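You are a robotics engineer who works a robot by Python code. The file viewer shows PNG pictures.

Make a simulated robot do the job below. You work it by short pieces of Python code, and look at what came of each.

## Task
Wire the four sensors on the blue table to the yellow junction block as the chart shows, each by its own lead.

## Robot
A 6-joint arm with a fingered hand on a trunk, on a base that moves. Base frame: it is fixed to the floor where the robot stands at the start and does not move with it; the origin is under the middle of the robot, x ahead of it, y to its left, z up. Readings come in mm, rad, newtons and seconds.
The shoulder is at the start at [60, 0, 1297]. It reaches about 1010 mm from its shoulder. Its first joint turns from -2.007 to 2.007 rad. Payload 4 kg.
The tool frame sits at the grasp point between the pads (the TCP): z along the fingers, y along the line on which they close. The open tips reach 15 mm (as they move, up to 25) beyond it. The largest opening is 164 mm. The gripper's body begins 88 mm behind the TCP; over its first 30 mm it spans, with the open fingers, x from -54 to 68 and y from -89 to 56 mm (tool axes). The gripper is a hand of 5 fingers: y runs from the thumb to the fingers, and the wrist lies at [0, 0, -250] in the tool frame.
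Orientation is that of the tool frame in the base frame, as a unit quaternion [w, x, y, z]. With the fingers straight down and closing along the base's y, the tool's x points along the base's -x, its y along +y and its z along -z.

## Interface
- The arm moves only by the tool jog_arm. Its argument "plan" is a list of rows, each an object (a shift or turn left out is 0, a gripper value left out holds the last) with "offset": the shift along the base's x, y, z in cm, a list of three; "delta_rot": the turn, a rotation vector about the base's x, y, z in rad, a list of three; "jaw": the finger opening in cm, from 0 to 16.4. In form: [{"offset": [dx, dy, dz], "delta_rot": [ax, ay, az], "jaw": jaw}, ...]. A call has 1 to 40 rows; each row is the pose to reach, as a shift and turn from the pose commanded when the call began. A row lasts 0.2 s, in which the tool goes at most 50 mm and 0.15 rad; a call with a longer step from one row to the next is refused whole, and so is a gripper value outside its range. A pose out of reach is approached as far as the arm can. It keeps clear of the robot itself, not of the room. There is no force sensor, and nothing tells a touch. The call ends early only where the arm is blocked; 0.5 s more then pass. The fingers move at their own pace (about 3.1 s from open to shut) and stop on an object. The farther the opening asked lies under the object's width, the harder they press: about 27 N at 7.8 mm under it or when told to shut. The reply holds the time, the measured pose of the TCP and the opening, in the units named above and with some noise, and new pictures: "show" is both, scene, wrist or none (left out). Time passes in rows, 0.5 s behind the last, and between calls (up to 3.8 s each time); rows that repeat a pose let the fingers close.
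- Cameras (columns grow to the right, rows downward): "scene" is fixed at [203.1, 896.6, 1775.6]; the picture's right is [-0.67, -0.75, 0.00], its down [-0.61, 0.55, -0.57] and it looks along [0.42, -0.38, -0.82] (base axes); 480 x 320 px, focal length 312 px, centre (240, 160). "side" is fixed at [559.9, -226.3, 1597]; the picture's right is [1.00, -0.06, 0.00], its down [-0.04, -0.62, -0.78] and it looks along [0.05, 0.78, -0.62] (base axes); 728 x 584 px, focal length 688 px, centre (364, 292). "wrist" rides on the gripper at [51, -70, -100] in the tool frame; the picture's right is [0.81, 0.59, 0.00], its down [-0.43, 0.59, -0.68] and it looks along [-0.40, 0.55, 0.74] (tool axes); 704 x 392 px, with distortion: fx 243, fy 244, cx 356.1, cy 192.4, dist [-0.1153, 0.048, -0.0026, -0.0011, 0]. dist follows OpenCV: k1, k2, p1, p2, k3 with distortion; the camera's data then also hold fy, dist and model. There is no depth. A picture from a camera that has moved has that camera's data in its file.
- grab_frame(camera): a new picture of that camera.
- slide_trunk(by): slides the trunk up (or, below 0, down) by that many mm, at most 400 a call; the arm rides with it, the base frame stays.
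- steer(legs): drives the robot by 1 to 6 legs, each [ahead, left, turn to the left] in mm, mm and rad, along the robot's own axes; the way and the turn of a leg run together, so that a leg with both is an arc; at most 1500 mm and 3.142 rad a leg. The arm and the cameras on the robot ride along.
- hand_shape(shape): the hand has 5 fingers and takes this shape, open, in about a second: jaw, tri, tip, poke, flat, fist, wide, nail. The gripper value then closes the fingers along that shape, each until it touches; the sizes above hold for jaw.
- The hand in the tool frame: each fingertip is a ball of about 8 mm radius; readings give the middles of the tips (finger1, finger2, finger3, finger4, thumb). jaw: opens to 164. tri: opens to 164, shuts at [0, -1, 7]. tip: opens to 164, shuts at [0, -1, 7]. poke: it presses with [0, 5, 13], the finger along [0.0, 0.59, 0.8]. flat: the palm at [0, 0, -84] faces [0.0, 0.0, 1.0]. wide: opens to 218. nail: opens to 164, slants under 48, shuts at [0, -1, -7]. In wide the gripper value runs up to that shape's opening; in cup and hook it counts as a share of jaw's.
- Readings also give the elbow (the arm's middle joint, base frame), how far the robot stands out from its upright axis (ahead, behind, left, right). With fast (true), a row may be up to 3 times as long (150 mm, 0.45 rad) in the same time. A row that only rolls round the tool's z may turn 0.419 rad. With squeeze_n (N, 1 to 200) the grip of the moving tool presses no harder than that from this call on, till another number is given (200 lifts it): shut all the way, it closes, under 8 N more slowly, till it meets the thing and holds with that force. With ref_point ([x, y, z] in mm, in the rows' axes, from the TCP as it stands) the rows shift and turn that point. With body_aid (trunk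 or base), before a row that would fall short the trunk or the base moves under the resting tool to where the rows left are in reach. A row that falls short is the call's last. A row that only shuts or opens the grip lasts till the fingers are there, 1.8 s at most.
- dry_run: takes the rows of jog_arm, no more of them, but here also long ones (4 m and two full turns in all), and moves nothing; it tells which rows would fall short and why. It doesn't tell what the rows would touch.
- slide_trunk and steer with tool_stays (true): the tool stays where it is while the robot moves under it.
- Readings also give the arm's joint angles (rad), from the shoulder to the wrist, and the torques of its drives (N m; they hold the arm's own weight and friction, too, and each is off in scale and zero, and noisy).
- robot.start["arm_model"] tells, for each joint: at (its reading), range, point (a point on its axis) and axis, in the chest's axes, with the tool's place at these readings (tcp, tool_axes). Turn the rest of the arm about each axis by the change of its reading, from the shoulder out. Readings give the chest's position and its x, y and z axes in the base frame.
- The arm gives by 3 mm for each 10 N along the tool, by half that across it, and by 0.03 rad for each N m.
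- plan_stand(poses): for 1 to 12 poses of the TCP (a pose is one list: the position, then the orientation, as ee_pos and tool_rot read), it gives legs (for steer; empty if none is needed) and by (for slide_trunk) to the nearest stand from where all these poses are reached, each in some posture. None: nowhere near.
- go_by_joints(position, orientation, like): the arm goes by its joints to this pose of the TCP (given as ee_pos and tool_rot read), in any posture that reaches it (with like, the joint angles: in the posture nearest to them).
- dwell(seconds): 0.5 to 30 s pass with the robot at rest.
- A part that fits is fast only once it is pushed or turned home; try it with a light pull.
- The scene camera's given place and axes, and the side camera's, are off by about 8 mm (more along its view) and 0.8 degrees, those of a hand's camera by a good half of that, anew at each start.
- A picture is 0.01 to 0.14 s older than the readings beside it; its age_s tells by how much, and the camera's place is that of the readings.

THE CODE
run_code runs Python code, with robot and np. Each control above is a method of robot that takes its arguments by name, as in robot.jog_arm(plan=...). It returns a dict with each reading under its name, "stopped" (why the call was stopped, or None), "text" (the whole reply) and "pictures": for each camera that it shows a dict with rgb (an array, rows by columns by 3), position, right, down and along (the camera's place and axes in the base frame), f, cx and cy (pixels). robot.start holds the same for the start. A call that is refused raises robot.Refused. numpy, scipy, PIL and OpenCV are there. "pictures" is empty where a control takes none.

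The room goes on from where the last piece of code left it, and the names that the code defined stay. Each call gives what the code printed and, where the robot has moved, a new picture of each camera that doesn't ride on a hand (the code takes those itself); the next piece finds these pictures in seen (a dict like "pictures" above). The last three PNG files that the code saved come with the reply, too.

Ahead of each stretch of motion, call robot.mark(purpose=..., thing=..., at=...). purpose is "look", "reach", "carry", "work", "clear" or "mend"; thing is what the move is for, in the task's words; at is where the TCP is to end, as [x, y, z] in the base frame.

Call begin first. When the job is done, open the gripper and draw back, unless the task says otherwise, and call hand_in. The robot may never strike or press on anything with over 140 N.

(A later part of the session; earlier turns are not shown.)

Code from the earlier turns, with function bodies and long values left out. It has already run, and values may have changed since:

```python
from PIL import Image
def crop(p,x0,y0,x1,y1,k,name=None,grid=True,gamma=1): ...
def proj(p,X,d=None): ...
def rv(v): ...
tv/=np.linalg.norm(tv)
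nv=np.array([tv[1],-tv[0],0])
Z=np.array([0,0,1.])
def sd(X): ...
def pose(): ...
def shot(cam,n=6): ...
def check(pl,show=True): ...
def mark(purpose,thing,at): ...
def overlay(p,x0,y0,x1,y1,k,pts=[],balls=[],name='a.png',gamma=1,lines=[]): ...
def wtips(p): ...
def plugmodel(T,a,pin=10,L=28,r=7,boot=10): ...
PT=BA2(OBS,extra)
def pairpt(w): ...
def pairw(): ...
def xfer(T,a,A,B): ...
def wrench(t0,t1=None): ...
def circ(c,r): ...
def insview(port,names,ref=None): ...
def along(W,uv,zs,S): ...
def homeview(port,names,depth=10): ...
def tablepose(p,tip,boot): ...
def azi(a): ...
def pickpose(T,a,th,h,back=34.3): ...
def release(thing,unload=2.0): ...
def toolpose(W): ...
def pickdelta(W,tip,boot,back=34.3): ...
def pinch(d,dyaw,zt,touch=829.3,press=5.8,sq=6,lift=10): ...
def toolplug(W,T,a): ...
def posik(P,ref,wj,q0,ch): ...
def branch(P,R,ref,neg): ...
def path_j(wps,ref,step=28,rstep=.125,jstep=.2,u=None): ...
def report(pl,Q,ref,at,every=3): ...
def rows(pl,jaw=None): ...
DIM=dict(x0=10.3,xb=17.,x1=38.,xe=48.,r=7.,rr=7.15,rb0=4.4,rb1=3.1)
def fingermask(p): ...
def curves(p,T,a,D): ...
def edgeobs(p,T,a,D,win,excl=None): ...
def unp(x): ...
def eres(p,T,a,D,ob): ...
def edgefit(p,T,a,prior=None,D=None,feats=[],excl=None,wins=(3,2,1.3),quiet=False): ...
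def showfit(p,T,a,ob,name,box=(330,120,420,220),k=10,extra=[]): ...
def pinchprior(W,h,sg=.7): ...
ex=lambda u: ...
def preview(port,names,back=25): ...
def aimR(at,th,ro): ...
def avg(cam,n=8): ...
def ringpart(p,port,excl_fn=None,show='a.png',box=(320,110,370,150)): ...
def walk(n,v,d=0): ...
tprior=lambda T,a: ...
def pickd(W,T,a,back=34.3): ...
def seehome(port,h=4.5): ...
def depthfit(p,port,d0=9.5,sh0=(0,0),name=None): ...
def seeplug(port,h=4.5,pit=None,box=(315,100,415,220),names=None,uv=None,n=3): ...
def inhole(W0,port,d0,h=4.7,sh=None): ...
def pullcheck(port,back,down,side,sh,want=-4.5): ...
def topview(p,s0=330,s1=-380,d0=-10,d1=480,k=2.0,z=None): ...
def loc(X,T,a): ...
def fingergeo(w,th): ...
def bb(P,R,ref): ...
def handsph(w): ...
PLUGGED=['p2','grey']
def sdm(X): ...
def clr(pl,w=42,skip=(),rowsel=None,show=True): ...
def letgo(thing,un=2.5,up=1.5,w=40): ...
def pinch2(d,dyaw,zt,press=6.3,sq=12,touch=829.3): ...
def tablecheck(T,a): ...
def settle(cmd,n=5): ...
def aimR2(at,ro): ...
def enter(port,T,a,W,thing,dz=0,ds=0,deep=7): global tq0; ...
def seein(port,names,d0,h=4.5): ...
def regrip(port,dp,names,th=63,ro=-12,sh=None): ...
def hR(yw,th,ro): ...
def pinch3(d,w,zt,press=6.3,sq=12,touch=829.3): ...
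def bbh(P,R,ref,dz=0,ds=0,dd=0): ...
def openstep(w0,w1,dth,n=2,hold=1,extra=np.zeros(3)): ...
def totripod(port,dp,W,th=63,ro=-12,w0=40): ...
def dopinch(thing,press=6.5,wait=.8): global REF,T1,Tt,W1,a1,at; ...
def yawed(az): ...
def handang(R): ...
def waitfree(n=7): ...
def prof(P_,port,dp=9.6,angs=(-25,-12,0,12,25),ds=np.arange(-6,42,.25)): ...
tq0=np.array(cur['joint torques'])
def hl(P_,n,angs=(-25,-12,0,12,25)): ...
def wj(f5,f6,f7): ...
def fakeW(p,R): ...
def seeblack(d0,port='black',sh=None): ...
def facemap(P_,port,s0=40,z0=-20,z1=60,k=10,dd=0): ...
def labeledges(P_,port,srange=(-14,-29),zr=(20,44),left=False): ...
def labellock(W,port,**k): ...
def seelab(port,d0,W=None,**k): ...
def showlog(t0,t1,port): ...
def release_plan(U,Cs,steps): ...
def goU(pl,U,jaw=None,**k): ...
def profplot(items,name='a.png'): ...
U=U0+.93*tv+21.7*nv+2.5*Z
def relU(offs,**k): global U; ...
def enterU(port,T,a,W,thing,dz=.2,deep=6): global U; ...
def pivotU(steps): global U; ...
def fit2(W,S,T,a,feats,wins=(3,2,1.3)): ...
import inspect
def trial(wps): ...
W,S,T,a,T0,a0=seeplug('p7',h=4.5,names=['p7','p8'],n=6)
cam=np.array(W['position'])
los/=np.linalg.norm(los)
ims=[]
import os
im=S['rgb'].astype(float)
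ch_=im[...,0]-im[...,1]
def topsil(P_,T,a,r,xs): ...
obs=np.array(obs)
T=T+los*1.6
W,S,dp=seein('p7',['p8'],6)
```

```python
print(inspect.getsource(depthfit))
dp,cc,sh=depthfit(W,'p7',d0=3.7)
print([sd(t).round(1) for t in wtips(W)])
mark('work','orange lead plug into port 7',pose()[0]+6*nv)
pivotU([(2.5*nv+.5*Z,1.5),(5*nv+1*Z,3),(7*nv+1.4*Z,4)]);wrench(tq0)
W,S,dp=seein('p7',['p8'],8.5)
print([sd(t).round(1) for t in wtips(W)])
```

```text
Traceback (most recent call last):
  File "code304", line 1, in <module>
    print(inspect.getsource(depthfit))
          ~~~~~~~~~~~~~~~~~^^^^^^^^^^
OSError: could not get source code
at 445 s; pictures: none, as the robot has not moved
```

```python
dp,cc,sh=depthfit(W,'p7',d0=3.7)
print([sd(t).round(1) for t in wtips(W)])
mark('work','orange lead plug into port 7',pose()[0]+6*nv)
pivotU([(2.5*nv+.5*Z,1.5),(5*nv+1*Z,3),(7*nv+1.4*Z,4)]);wrench(tq0)
W,S,dp=seein('p7',['p8'],8.5)
print([sd(t).round(1) for t in wtips(W)])
```

```text
p7 depth 3.28 shift [-0.15 -0.07] n 14 15 rms 0.13
[array([-166.6,   12.9,  982.4]), array([-73.6,  32.5, 917.2]), array([-51.8,  31.2, 914.5]), array([ 54.2,  11.2, 944.8]), array([-59.6,  12.3, 937.5])]
t 445.7 stopped None tcp [842.7 517.7 929.8] sd [-59.95  24.37 929.8 ] w 16.5 q [-12.  35.   0. 117.  34. -28. 150.] 
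 tips [[113.4, -36.8, -10.6], [11.3, 15.4, 6.6], [-11.3, 14.8, 6.5], [-110.6, -35.5, -8.6], [0.6, -16.1, 7.4]] 
 torq [-1.23, -24.12, 0.85, -13.14, -0.67, -2.45, -0.1]
command-reading [ 0.5 -5.5  2.5]
force by hand: push 9.3 left 1.9 up 1.5
p8 [377.31 161.84] 8.87 0.22 | 
p7 depth 7.98 shift [-2.12  1.27] n 13 15 rms 0.16
relock [ 0.55 -1.27 -0.19 -0.76 -0.28 -0.36] 0.004269833515991195
pair by picture [ 0.52 28.92  4.31]
[array([-166.6,   11.1,  982.5]), array([-73.6,  28.6, 915.5]), array([-51.2,  28.2, 912.5]), array([ 54.4,   8.8, 945.8]), array([-59.4,   8.7, 938.1])]
at 446 s; pictures: scene, side, a.png, b.png
```

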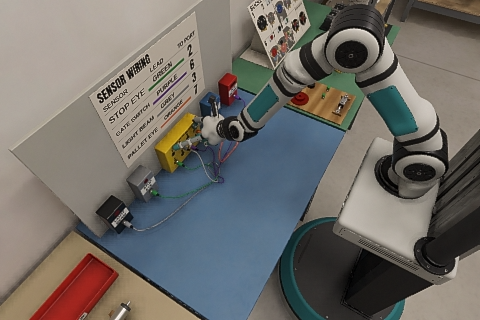

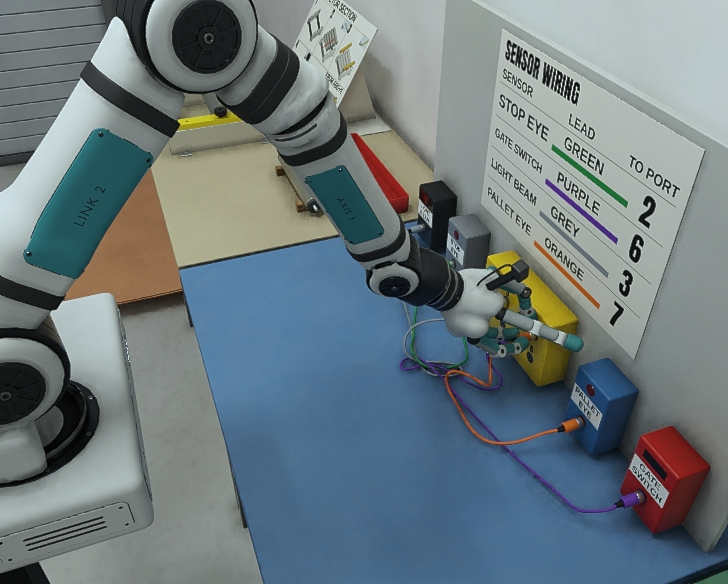

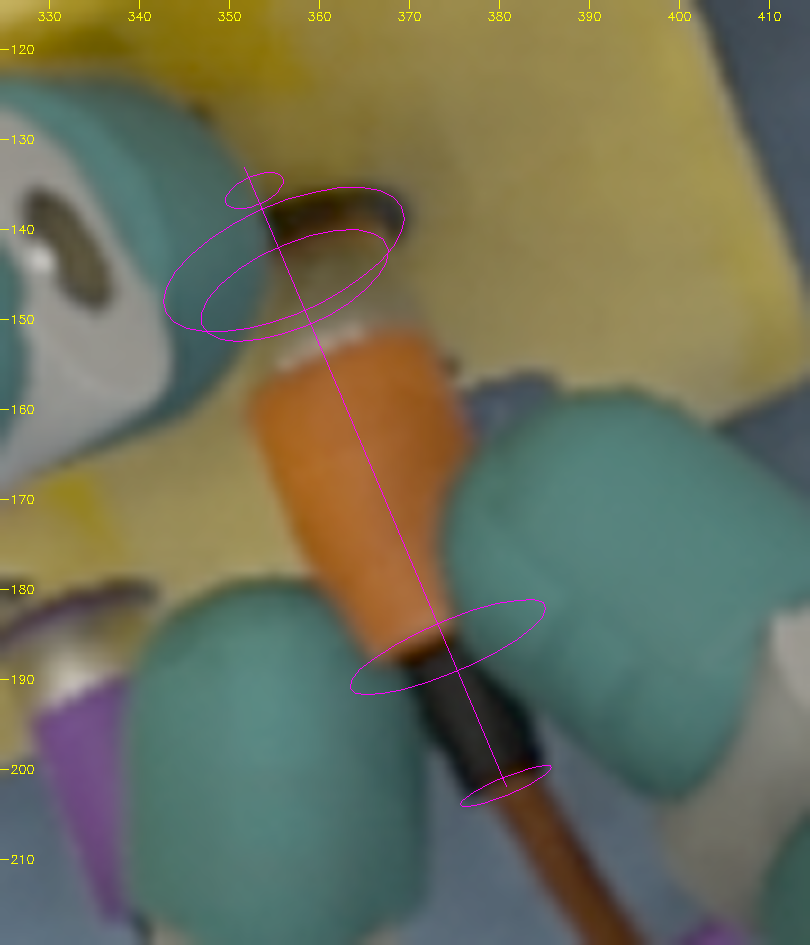

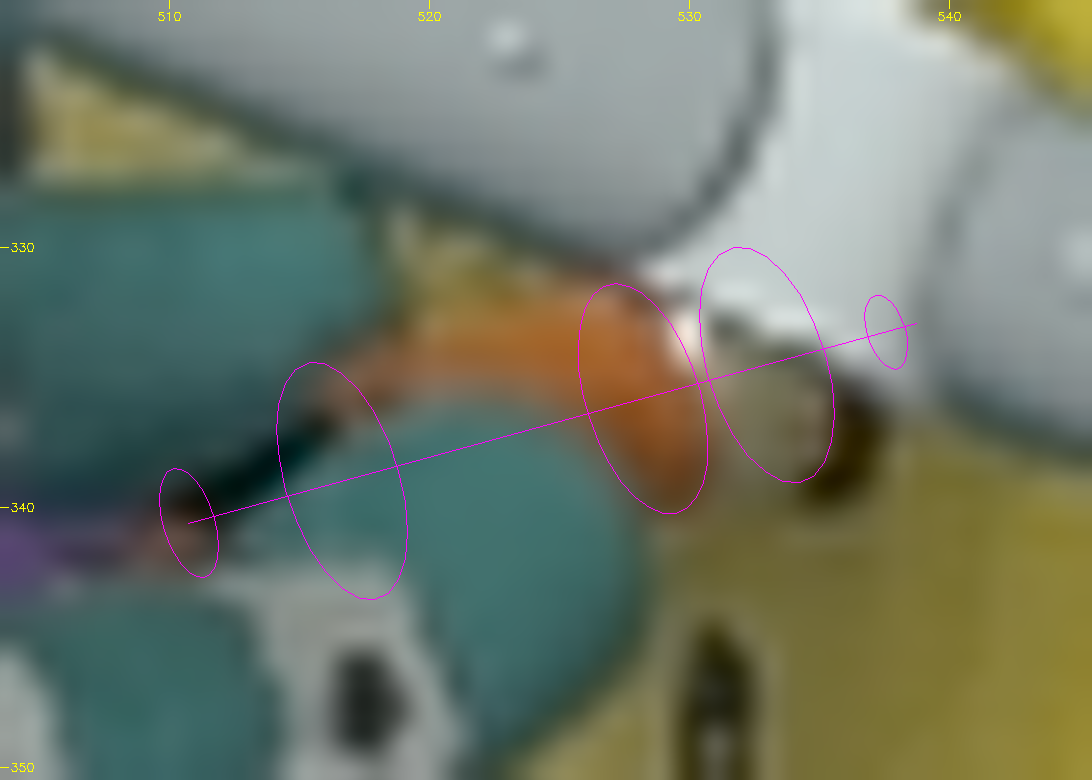

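```python
mark('work','orange lead plug into port 7',pose()[0]+2*nv)
pivotU([(2*nv+.3*Z,1.3),(4.2*nv+.7*Z,2.6)]);wrench(tq0)
W,S,dp=seein('p7',['p8'],9.3)
print([sd(t).round(1) for t in wtips(W)])
```

```text
t 446.6 stopped None tcp [843.7 517.9 932.2] sd [-60.05  23.36 932.2 ] w 16.5 q [-12.  36.   0. 118.  30. -31. 154.] 
 tips [[113.4, -36.8, -10.6], [11.3, 15.4, 6.6], [-11.3, 14.8, 6.5], [-110.6, -35.5, -8.6], [0.6, -16.1, 7.4]] 
 torq [0.48, -26.43, 0.85, -15.44, -0.78, -3.46, -0.12]
command-reading [ 0.6 -8.   0.9]
force by hand: push 13.6 left 0.2 up 3.0
p8 [376.38 169.69] 7.93 0.47 | 
p7 depth 9.53 shift [-0.15 -1.36] n 14 15 rms 0.13
relock [-0.72  0.07 -0.28 -0.01  0.47  0.15] 0.00268839634060214
pair by picture [ 0.24 27.61  4.87]
[array([-166.8,   11.7,  985.1]), array([-73.7,  26.9, 917.7]), array([-51.2,  26.5, 914.8]), array([ 54.3,   9.3, 949.2]), array([-59.4,   8.1, 941.1])]
at 447 s; pictures: scene, side, a.png, b.png
```

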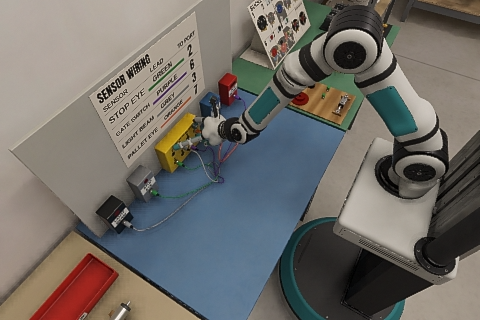

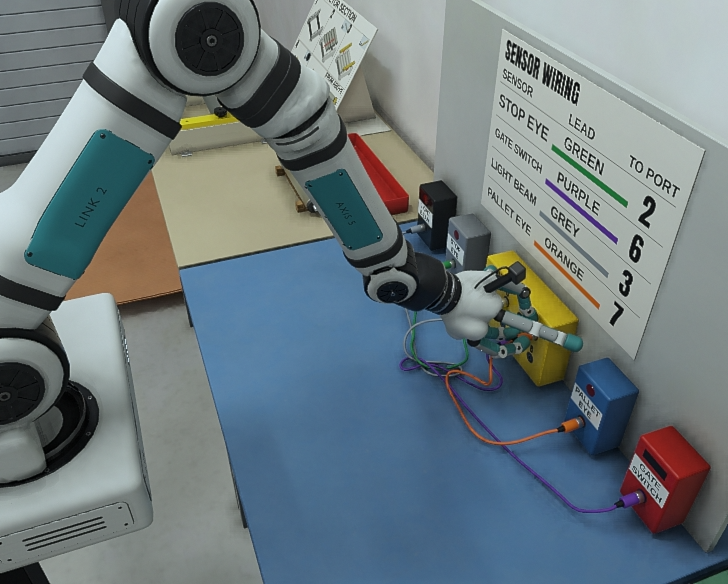

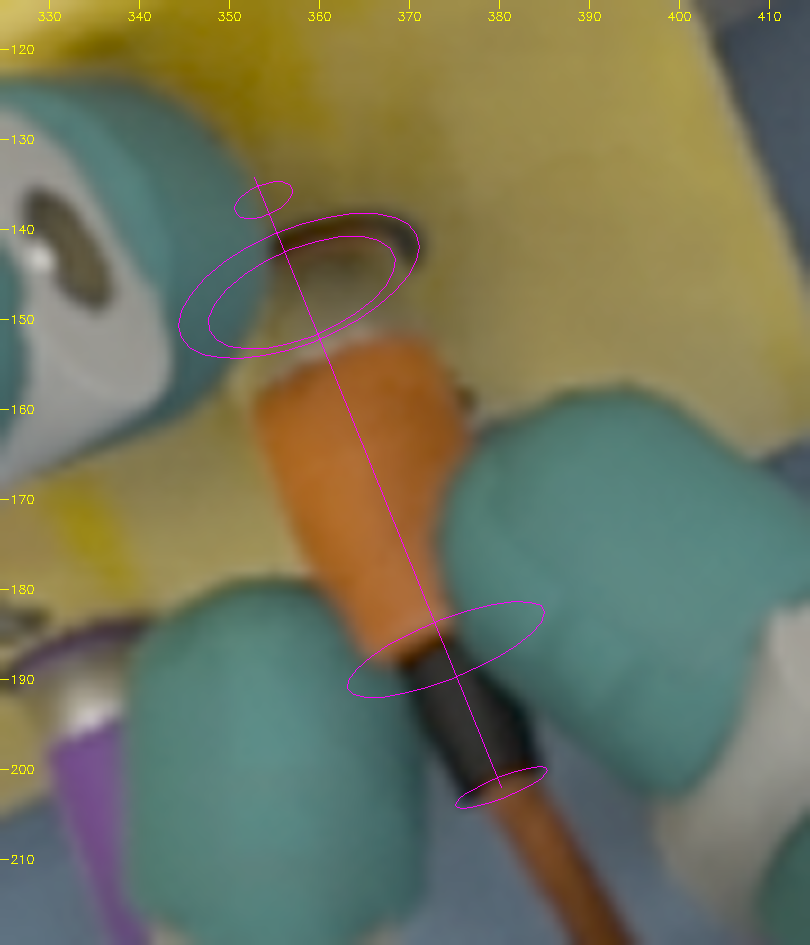

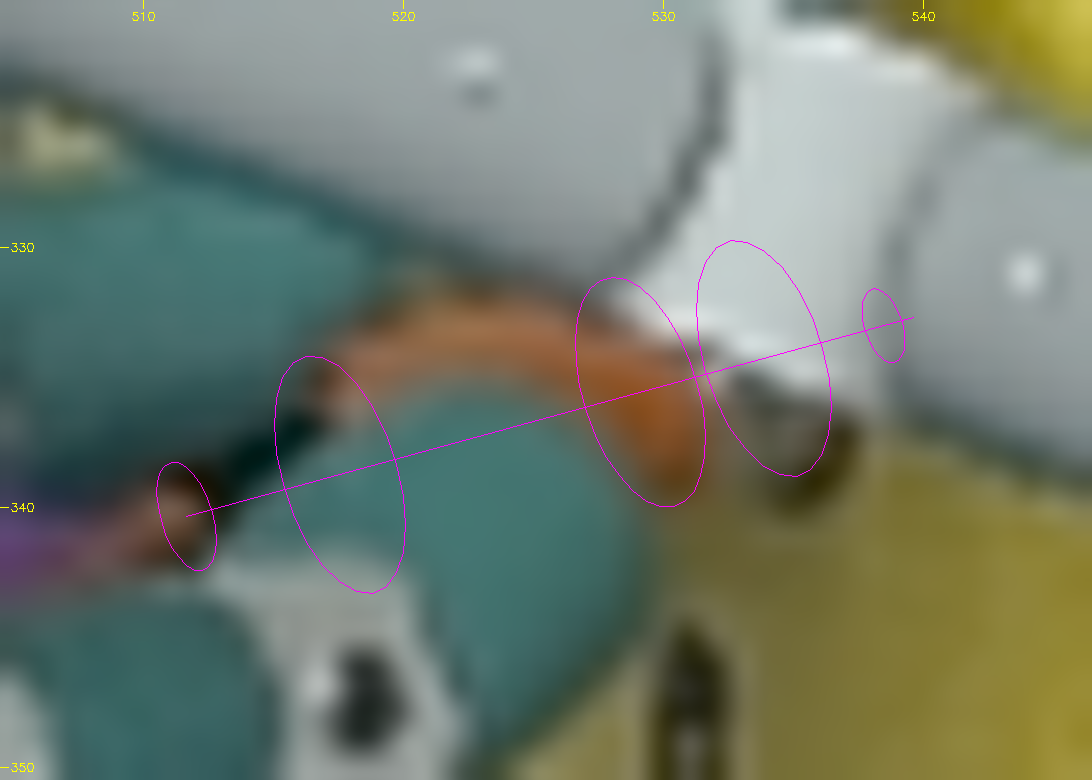

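```python
pivotU([(1.8*nv,.9)]);wrench(tq0)
W,S,dp=seein('p7',['p8'],9.5)
print([sd(t).round(1) for t in wtips(W)])
```

```text
t 447.3 stopped None tcp [843.6 518.2 931.9] sd [-59.73  23.37 931.9 ] w 16.5 q [-12.  36.   0. 118.  30. -32. 154.] 
 tips [[113.4, -36.8, -10.6], [10.8, 14.2, 7.0], [-10.6, 14.6, 7.1], [-110.6, -35.5, -8.6], [0.6, -16.1, 7.4]] 
 torq [-0.33, -26.58, 0.84, -16.46, -0.87, -3.41, -0.11]
command-reading [ 0.3 -9.5  1.3]
force by hand: push 15.4 left 1.4 up 2.2
p8 [376.58 170.95] 7.96 0.41 | 
p7 depth 9.51 shift [-0.14 -2.16] n 13 15 rms 0.13
relock [-1.14  0.17 -0.44  0.01  0.75  0.26] 0.004336312261216335
pair by picture [ 0.28 27.23  6.04]
[array([-166.2,   12.1,  985.5]), array([-72.8,  25.8, 918.1]), array([-51.7,  25.7, 914.4]), array([ 54.7,   9.4, 948.3]), array([-59. ,   8.1, 940.9])]
at 447 s; pictures: scene, side, a.png, b.png
```

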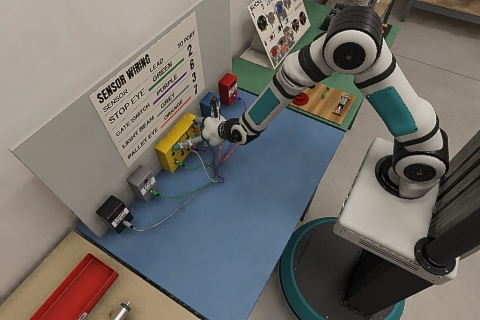

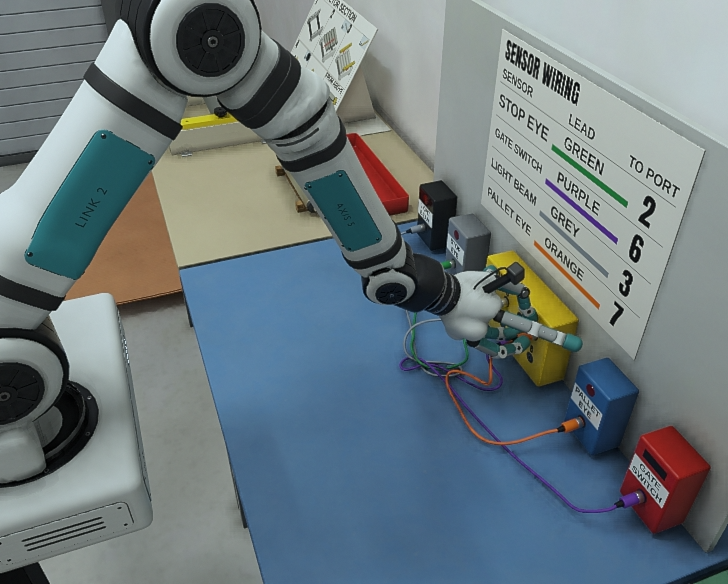

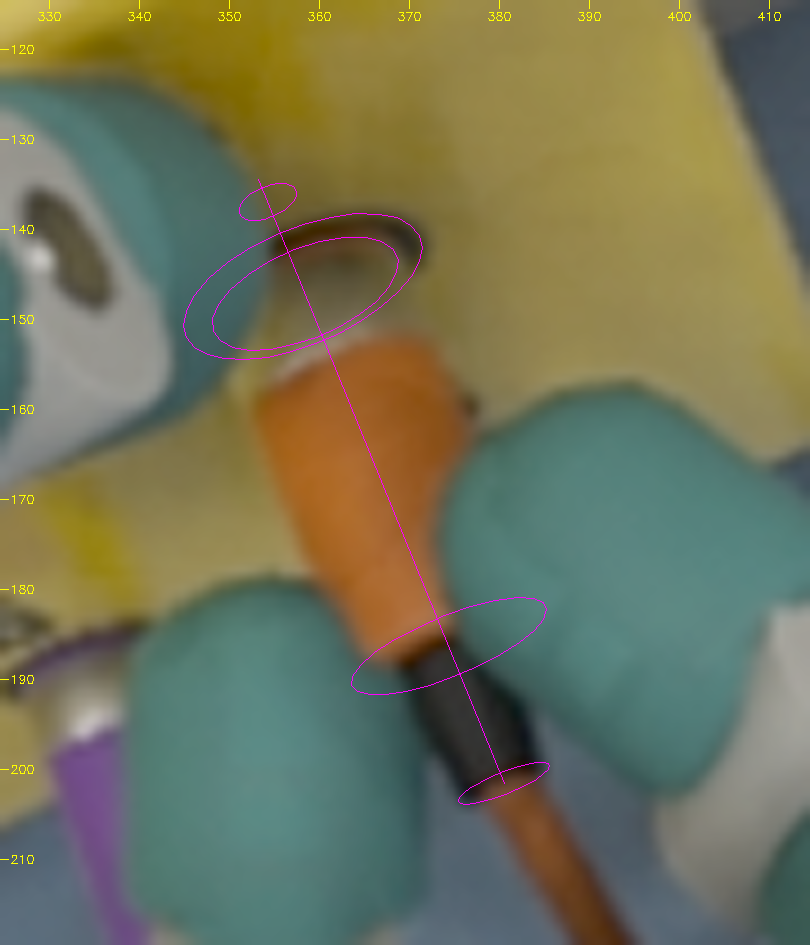

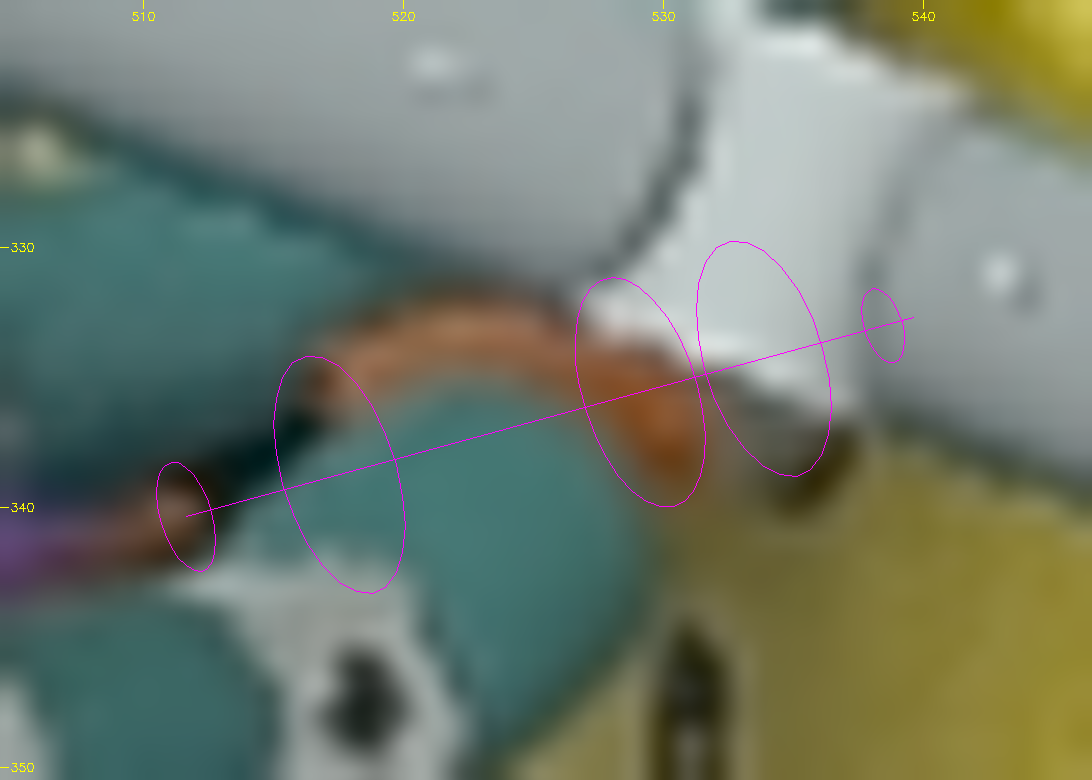

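```python
mark('work','light pull on the orange plug in port 7',pose()[0]-1.5*nv)
relU([-4*nv-.6*Z,-8*nv-1.2*Z,-10.6*nv-1.6*Z,-12*nv-1.8*Z]);wrench(tq0)
W,S,dp=seein('p7',['p8'],9.3)
```

```text
t 448.4 stopped None tcp [842.4 515.8 930.1] sd [-61.68  25.22 930.1 ] w 15.5 q [-12.  36.   0. 119.  28. -34. 156.] 
 tips [[113.4, -36.8, -10.6], [10.3, 12.2, 7.1], [-12.2, 12.3, 6.5], [-110.6, -35.5, -8.6], [0.6, -16.1, 7.4]] 
 torq [-0.59, -24.54, 0.8, -8.35, -0.32, -2.06, -0.08]
command-reading [2.2 0.6 1.3]
force by hand: push -3.4 left 0.0 up 7.3
p8 [381.63 162.51] 9.21 0.39 | 
p7 depth 10.04 shift [-1.22  1.09] n 14 15 rms 0.15
relock [ 0.52 -0.77 -0.04 -0.44 -0.28 -0.29] 0.002491567900733571
pair by picture [ 0.81 27.34  5.65]
at 448 s; pictures: scene, side, a.png, b.png
```

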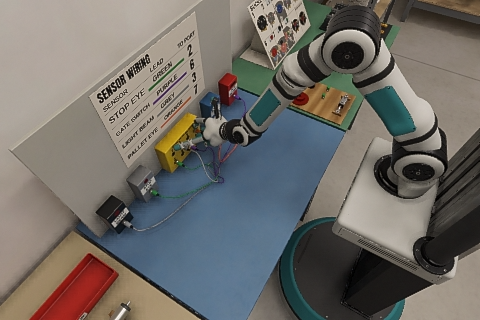

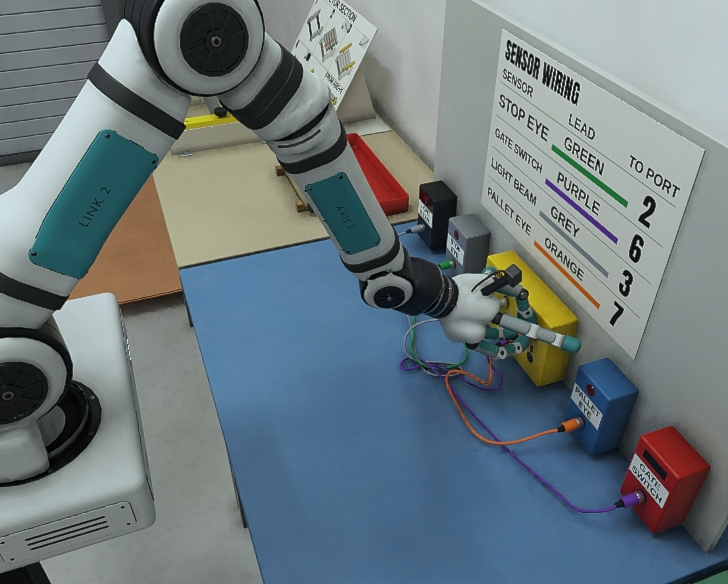

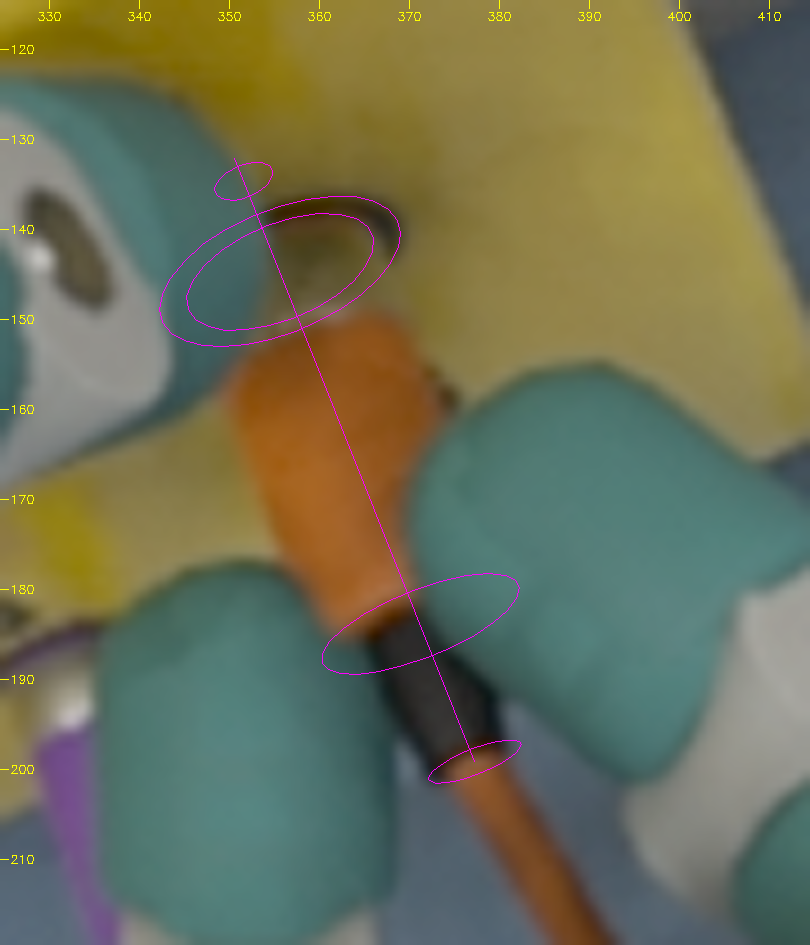

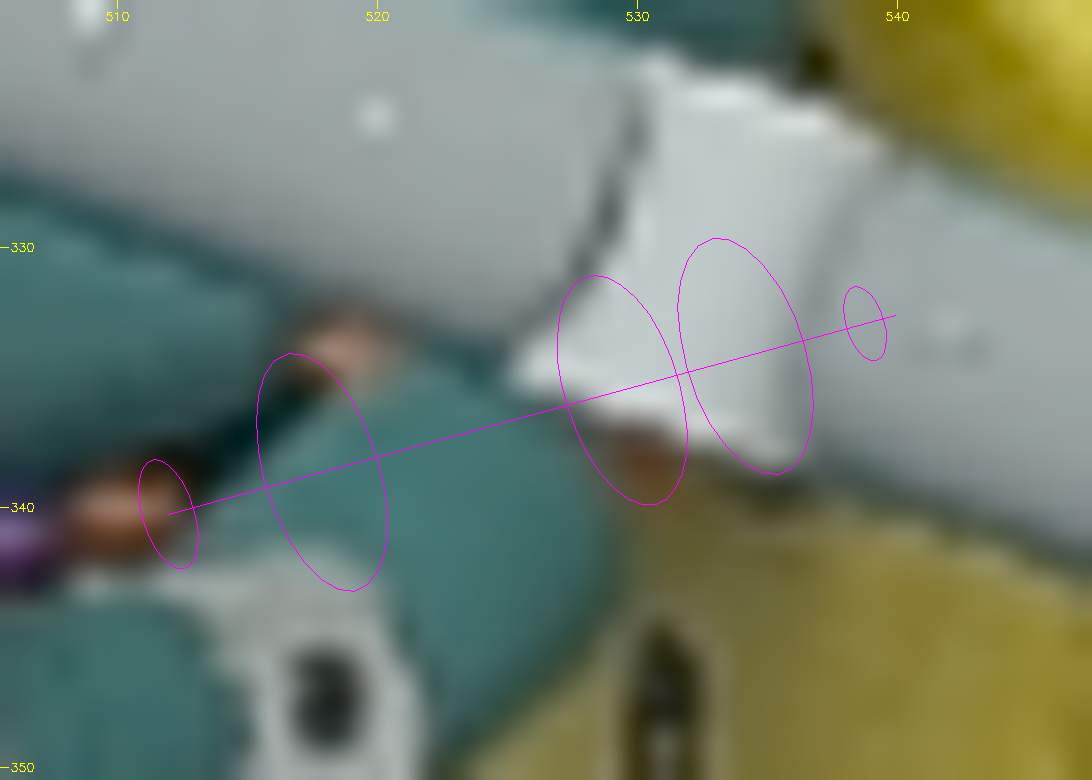

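```python
relU([-1.5*nv-.6*Z]);wrench(tq0)
W,S,dp=seein('p7',['p8'],9.6)
R0=pose()[1];print('theta',np.degrees(np.arctan2((R0.T@nv)[2],-(R0.T@nv)[1])))
```

```text
t 449.0 stopped None tcp [841.9 516.  929.9] sd [-61.34  25.64 929.9 ] w 15.4 q [-12.  36.   0. 119.  28. -34. 156.] 
 tips [[113.4, -36.8, -10.6], [11.3, 11.4, 7.0], [-11.0, 10.9, 7.0], [-110.6, -35.5, -8.6], [0.6, -16.1, 7.4]] 
 torq [-1.98, -23.97, 0.95, -6.92, -0.21, -1.64, -0.11]
command-reading [1.9 1.7 0.9]
force by hand: push -8.2 left 1.1 up 8.7
p8 [381.41 162.51] 9.31 0.29 | 
p7 depth 10.16 shift [-0.75  1.96] n 13 15 rms 0.12
relock [ 0.98 -0.62  0.24 -0.3  -0.6  -0.34] 0.0038437822846333347
pair by picture [ 0.2  26.5   5.58]
theta 56.57462186923434
at 449 s; pictures: scene, side, a.png, b.png
```

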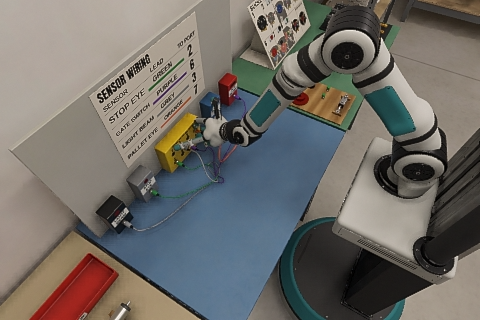

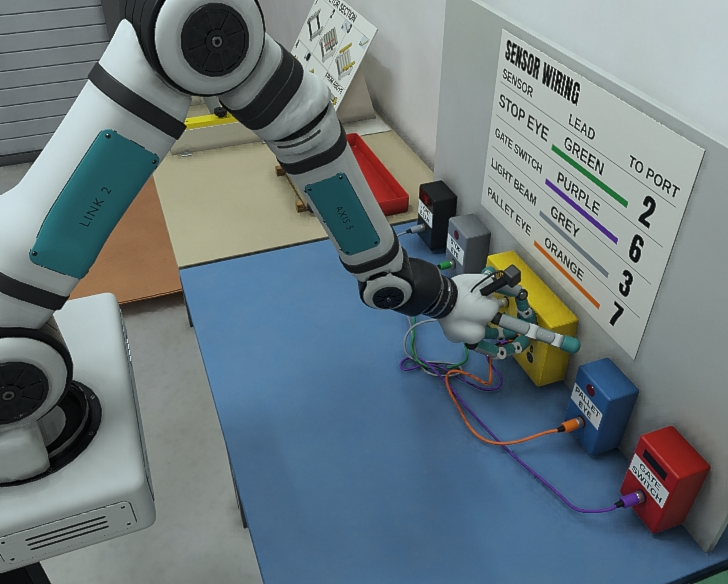

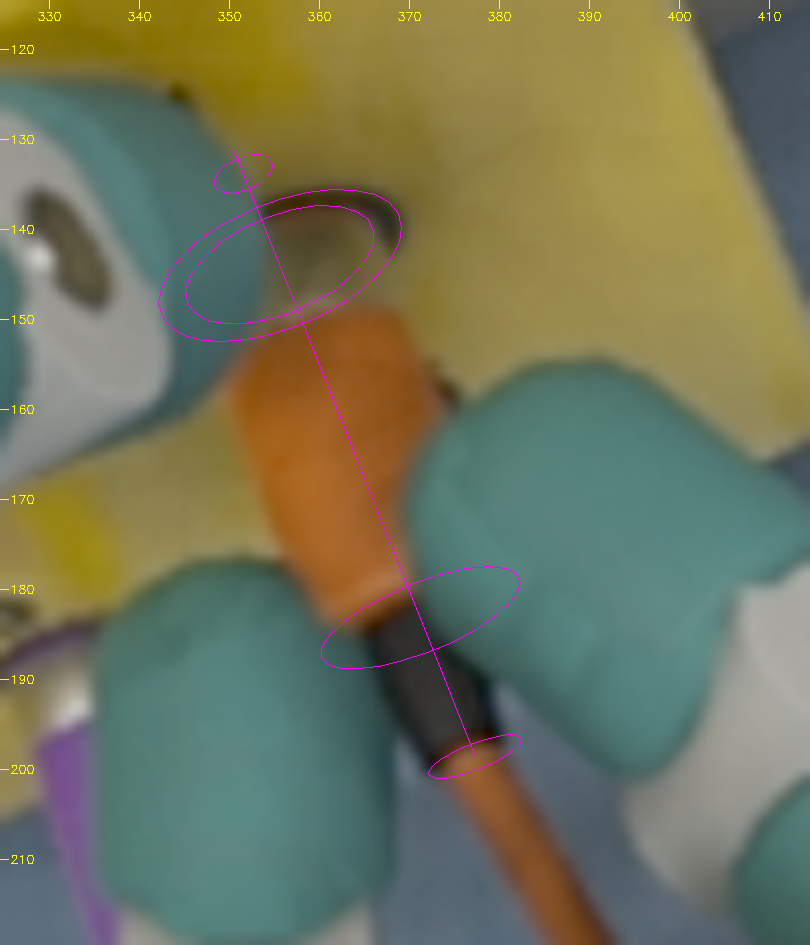

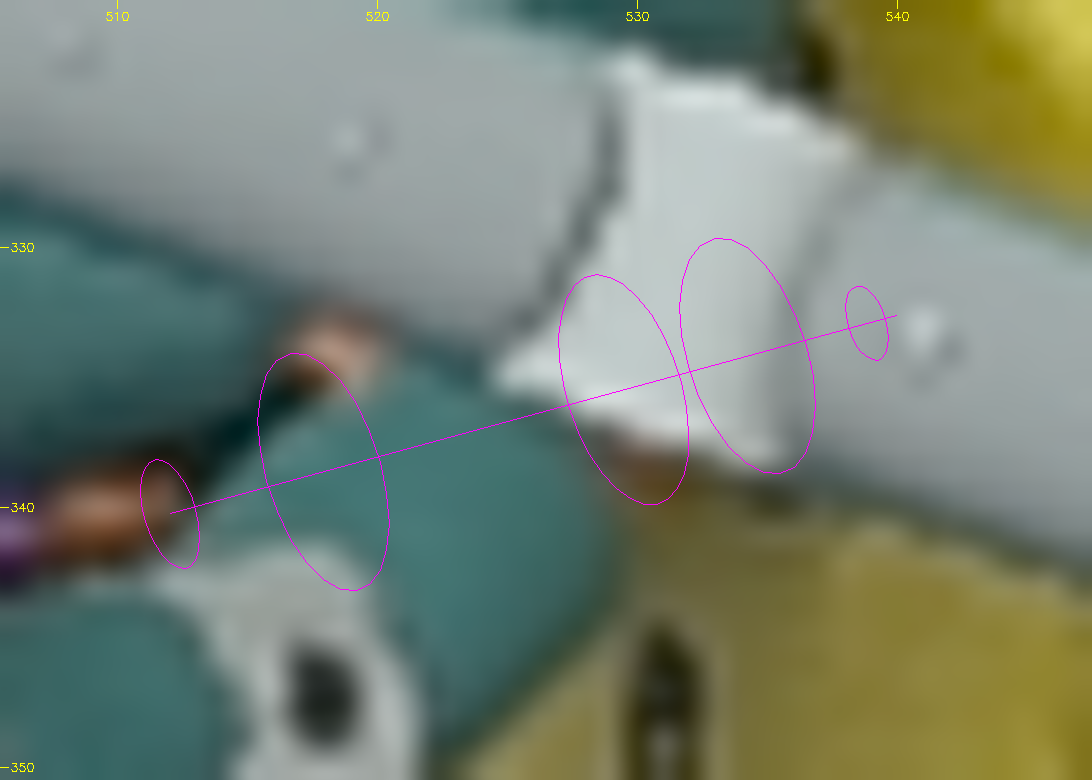

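```python
o=sd(pairw())-sd(PT['p7']);print('pair reading',o, 'command pair',sd(U+R0@pairpt(16))-sd(PT['p7']))
Cs=PT['p7']+.5*tv-26*nv+(min(o[2],5.5)-3)*Z
pl,jw=release_plan(U,Cs,[(4.5,18,.5),(9.5,23,.85),(14,29,1),(17,35,1),(18.5,41,1),(18.5,41,1)])
m,Q=check(pl);clr(pl,jw,skip=())
print(robot.dry_run(plan=rows([(p-U+pose()[0],R) for p,R in pl],jw))['text'][:200])
```

```text
pair reading [-0.43 27.71  6.33] command pair [ 1.46 30.81  5.97]
rows 6 margin deg 5.4 err 0.0 max dq 0.13 min|j6| 41.0 end q [-12.  44.   0. 122.  17. -61. 167.] wrist min d,z 244.0 1000.0
clear: {'block': (3.9, 1, 'th')}
every row is in reach
fingertips at the last pose, as now bent (base frame): [[871.0, 417.0, 992.0], [849.0, 507.0, 926.0], [843.0, 528.0, 922.0], [810.0, 629.0, 956.0], [852.0, 523.0, 950.0]]
at 449 s; pictures: scene, side
```

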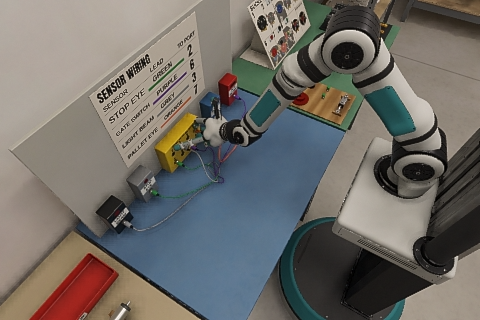

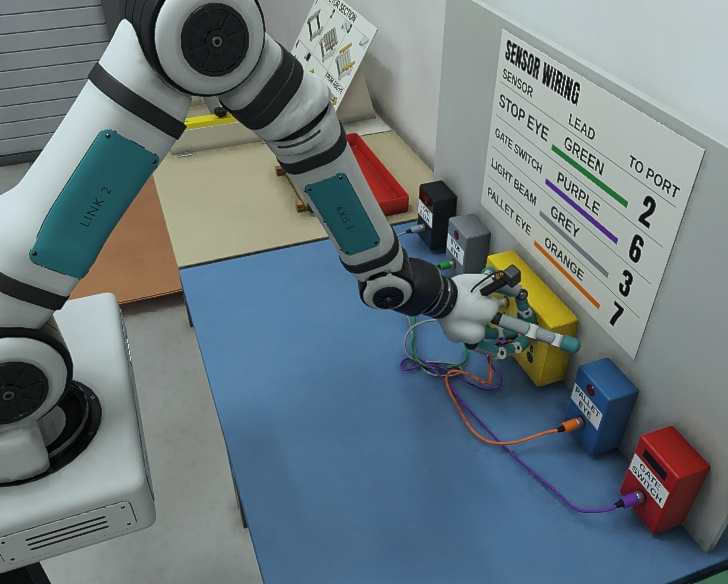

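```python
Cs=PT['p7']+.5*tv-26.8*nv+2.8*Z
pl,jw=release_plan(U,Cs,[(4.5,18,.5),(9.5,23,.85),(14,29,1),(17,35,1),(18.5,41,1),(18.5,41,1)])
mark('clear','orange lead plug in port 7',pl[-1][0])
goU(pl,U,jw,squeeze_n=1)
print(waitfree())
W=shot('wrist',3);S=shot('side',4);H=PT['p7']+9.6*nv
overlay(W,300,110,440,260,7,lines=plugmodel(H,nv),balls=[(t,8) for t in wtips(W)],name='a.png',gamma=.7)
u,v=proj(S,H-22*nv).astype(int);overlay(S,u-30,v-25,u+30,v+25,18,lines=plugmodel(H,nv),name='b.png',gamma=.7)
print(sd(pairw())-sd(PT['p7']))
```

```text
t 450.8 stopped None tcp [842.9 517.2 939. ] sd [-60.48  24.33 939.  ] w 44.2 q [-11.  44.   0. 122.  16. -62. 167.] 
 tips [[113.4, -36.8, -10.6], [11.9, 24.7, 3.7], [-12.9, 23.5, 3.5], [-112.0, -35.9, -9.1], [-0.1, -27.6, 6.9]] 
 torq [-1.12, -20.51, 0.91, -4.86, 0.08, -1.08, -0.11]
 miss [-0.72  0.11  2.82] [-0.06 -0.39  0.25]
450.8 12.4 [11.9 24.7  3.7] [-12.9  23.5   3.5] [ -0.1 -27.6   6.9] 44.2
451.5 12.4 [11.3 23.1  5. ] [-13.5  22.9   5.4] [ -0.1 -27.6   6.9] 40.7
452.2 12.0 [11.2 23.   5.8] [-12.7  22.    6.1] [ -0.1 -27.6   6.9] 39.6
452.9 11.8 [11.7 22.6  5.6] [-11.8  23.4   5.5] [ -0.1 -27.6   6.9] 40.0
453.6 11.8 [12.  23.   5.3] [-11.6  23.7   5.1] [ -0.1 -27.6   6.9] 40.8
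454.3 12.8 [12.9 22.4  6. ] [-12.8  23.8   4.8] [ -0.1 -27.6   6.9] 40.7
455.0 15.8 [16.  22.9  5.6] [-15.5  22.6   6.4] [ -0.1 -27.6   6.9] 41.0
True
[-1.23 27.02  4.01]
at 455 s; pictures: scene, side, a.png, b.png
```

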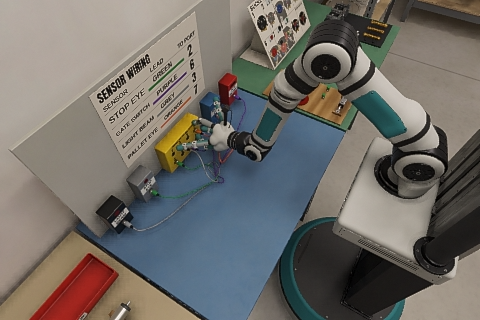

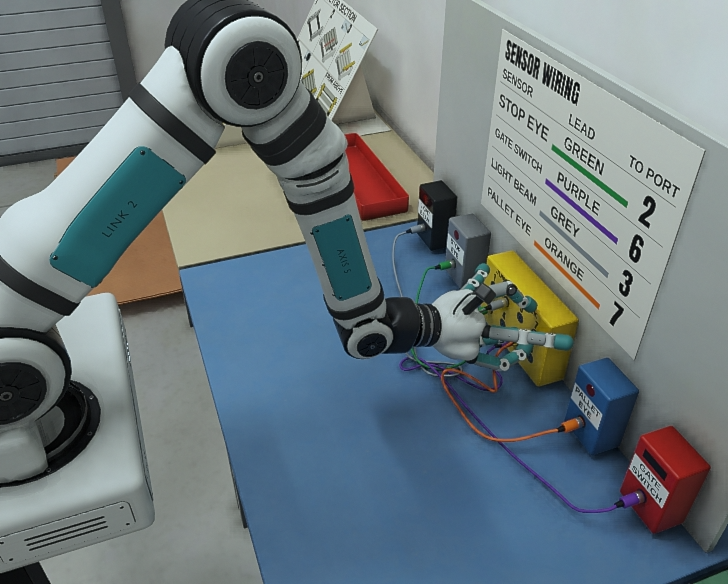

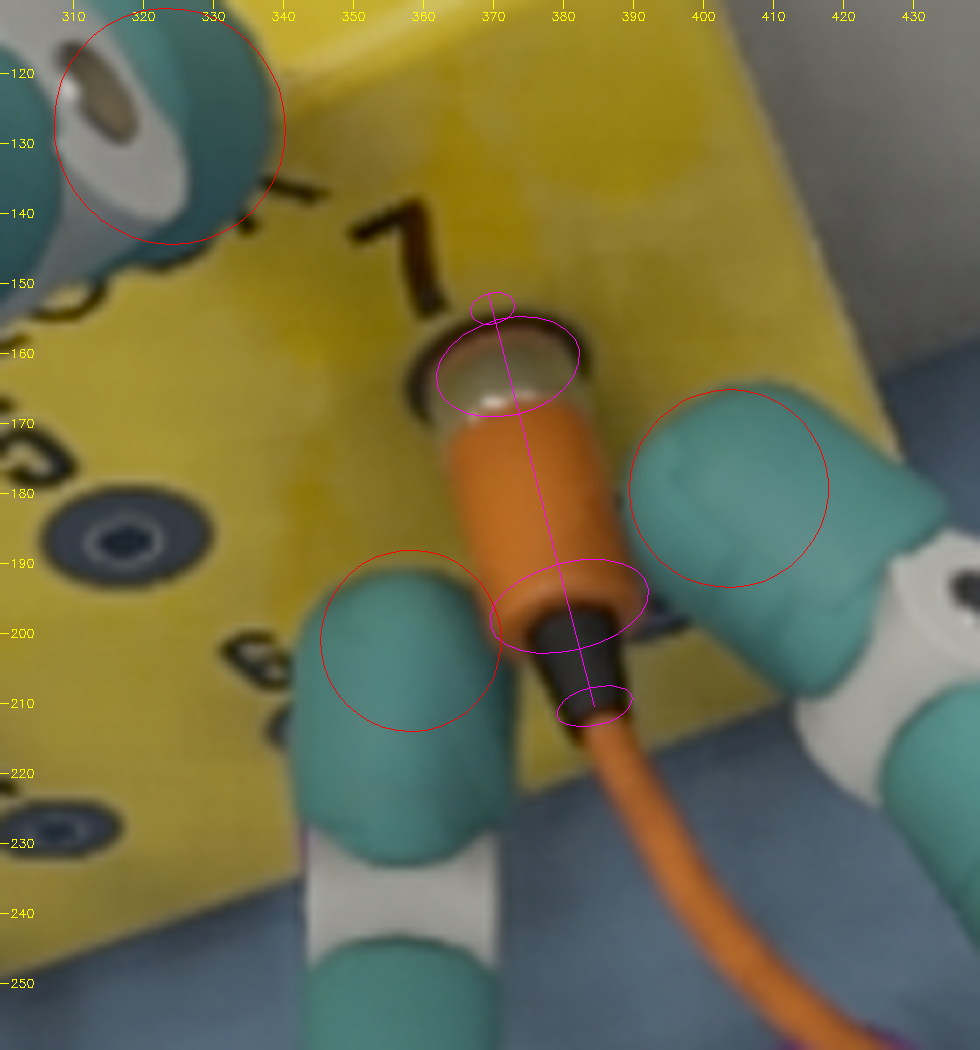

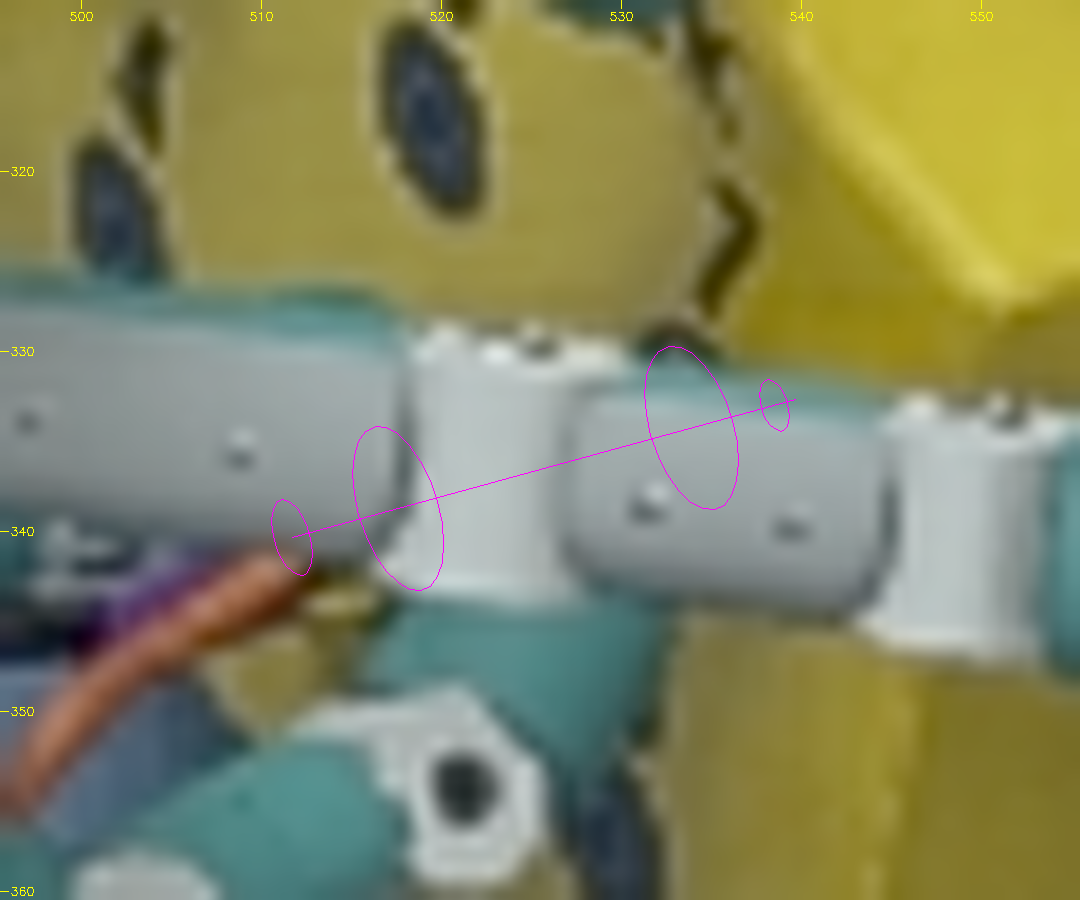

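```python
PLUGGED.append('p7')
e,R=pose()
Rf=rv(R[:,0]*np.radians(-14))@R
pf=e-270*nv+130*Z-30*tv
pl=[(e-2.5*nv+4*Z+1.5*tv,R),(e-7*nv+11*Z+2.5*tv,R),(e-14*nv+22*Z+3*tv,R),(e-26*nv+36*Z+3*tv,R)]
P1=pl[-1][0];n=9
for i in range(1,n+1):
    u=i/n;f=u+0.16*np.sin(np.pi*u)*(u*1.2);f=min(f,1.)
    fz=1-(1-f)**1.7
    d_=pf-P1;p=P1+f*(d_-d_[2]*Z)+fz*d_[2]*Z
    pl.append((p,rv(R[:,0]*np.radians(-14*f))@R))
jw=[41,41,41,41,45,55,70,85,100,115,120,120,120]
m,Q=check(pl);print(np.degrees(np.array(Q)).round());
print(np.linalg.norm(np.diff([p for p,_ in pl],axis=0),axis=1).round())
clr(pl,jw,rowsel=range(2,13))
print(robot.dry_run(plan=rows(pl,jw))['text'][:300])
print(proj(S,pf),proj(S,pf-250*Rf[:,2]),pf,pf-250*Rf[:,2])
```

```text
rows 13 margin deg -20.2 err 0.0 max dq 0.14 min|j6| 34.0 end q [-22. -21.   0. 167.  46. -34. 142.] wrist min d,z 270.0 1003.0
[[-12.  43.   0. 122.  16. -62. 167.]
 [-12.  42.   0. 123.  17. -62. 166.]
 [-12.  40.   0. 125.  17. -61. 166.]
 [-13.  37.   0. 128.  17. -61. 166.]
 [-13.  31.   0. 134.  19. -59. 165.]
 [-14.  24.   0. 140.  20. -57. 165.]
 [-15.  16.   0. 146.  22. -53. 163.]
 [-16.   8.   0. 151.  25. -49. 161.]
 [-17.   1.   0. 156.  28. -45. 158.]
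 [-18.  -7.   0. 160.  33. -41. 155.]
 [-19. -13.   0. 163.  37. -38. 150.]
 [-21. -18.   0. 165.  42. -35. 146.]
 [-22. -21.   0. 167.  46. -34. 142.]]
[ 8. 13. 18. 34. 37. 38. 37. 34. 30. 24. 18. 13.]
clear: {'plug_p7': (14.7, 2, 'f3')}
would fall short: row 8, 9, 10, 11, 12, 13 (row 8: joint 3 at its end (1 is at the shoulder); short by 31.0 mm and 0.035 rad; no clear posture reaches the last pose from here; it does with the base -100.0 mm ahead and 0.0 to the left and the trunk moved by 300.0; with body_aid the robot looks for a 
[353.13 309.51] [146.13 258.58] [ 592.37  409.59 1067.8 ] [ 376.34  365.09 1185.48]
at 455 s; pictures: scene, side
```

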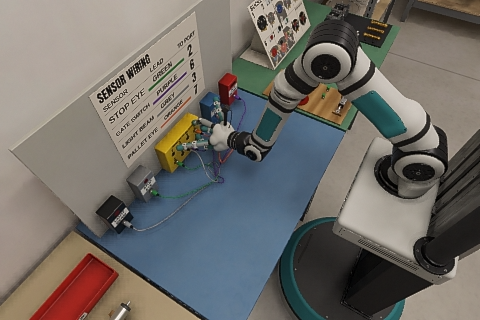

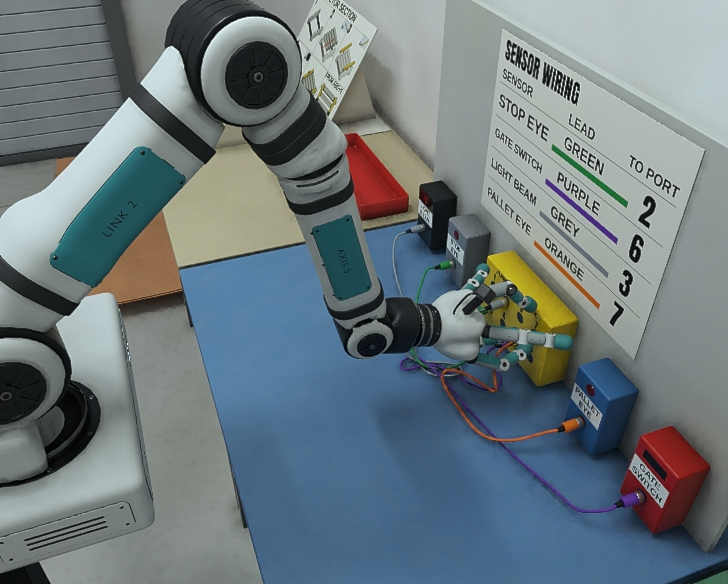

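```python
def retreat(back,up,side,dth,n=7):
    e,R=pose();pf=e-back*nv+up*Z+side*tv
    pl=[(e-2.5*nv+4*Z+1.5*tv,R),(e-7*nv+11*Z+2.5*tv,R),(e-14*nv+22*Z+3*tv,R),(e-26*nv+36*Z+3*tv,R)]
    P1=pl[-1][0]
    for i in range(1,n+1):
        u=i/n;f=u+0.2*np.sin(np.pi*u)*(u*1.2);f=min(f,1.)
        pl.append((P1+f*(pf-P1),rv(R[:,0]*np.radians(dth*f))@R))
    return pl
for c in [(130,110,0,-25),(140,110,0,-30),(150,100,0,-30),(130,130,30,-25),(150,110,60,-30),(150,110,-60,-30)]:
    pl=retreat(*c);print(c);m,Q=check(pl);p,R_=pl[-1];print('  side px',proj(S,p).round(),proj(S,p-120*R_[:,2]).round())
```

```text
(130, 110, 0, -25)
rows 11 margin deg 5.5 err 0.0 max dq 0.16 min|j6| 22.0 end q [-17.   4.   0. 139.  60. -22. 126.] wrist min d,z 270.0 1003.0
  side px [445. 283.] [377. 245.]
(140, 110, 0, -30)
rows 11 margin deg 5.5 err 0.0 max dq 0.25 min|j6| 19.0 end q [-17.   2.   0. 138.  80. -19. 106.] wrist min d,z 270.0 1003.0
  side px [439. 285.] [375. 240.]
(150, 100, 0, -30)
rows 11 margin deg 5.5 err 0.0 max dq 0.23 min|j6| 20.0 end q [-17.   2.   0. 140.  75. -20. 112.] wrist min d,z 270.0 1003.0
  side px [431. 293.] [367. 248.]
(130, 130, 30, -25)
rows 11 margin deg 5.5 err 0.0 max dq 0.22 min|j6| 23.0 end q [-21.   2.   0. 137.  75. -23. 115.] wrist min d,z 270.0 1003.0
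  side px [437. 259.] [368. 219.]
(150, 110, 60, -30)
rows 11 margin deg 5.5 err 0.0 max dq 0.28 min|j6| 25.0 end q [-27.   4.   0. 136.  90. -25. 104.] wrist min d,z 270.0 1003.0
  side px [413. 262.] [350. 217.]
(150, 110, -60, -30)
rows 11 margin deg 5.4 err 0.0 max dq 0.24 min|j6| 13.0 end q [ -7.  -1.   0. 142.  65. -13. 115.] wrist min d,z 270.0 1003.0
  side px [452. 314.] [386. 269.]
at 455 s; pictures: none, as the robot has not moved
```

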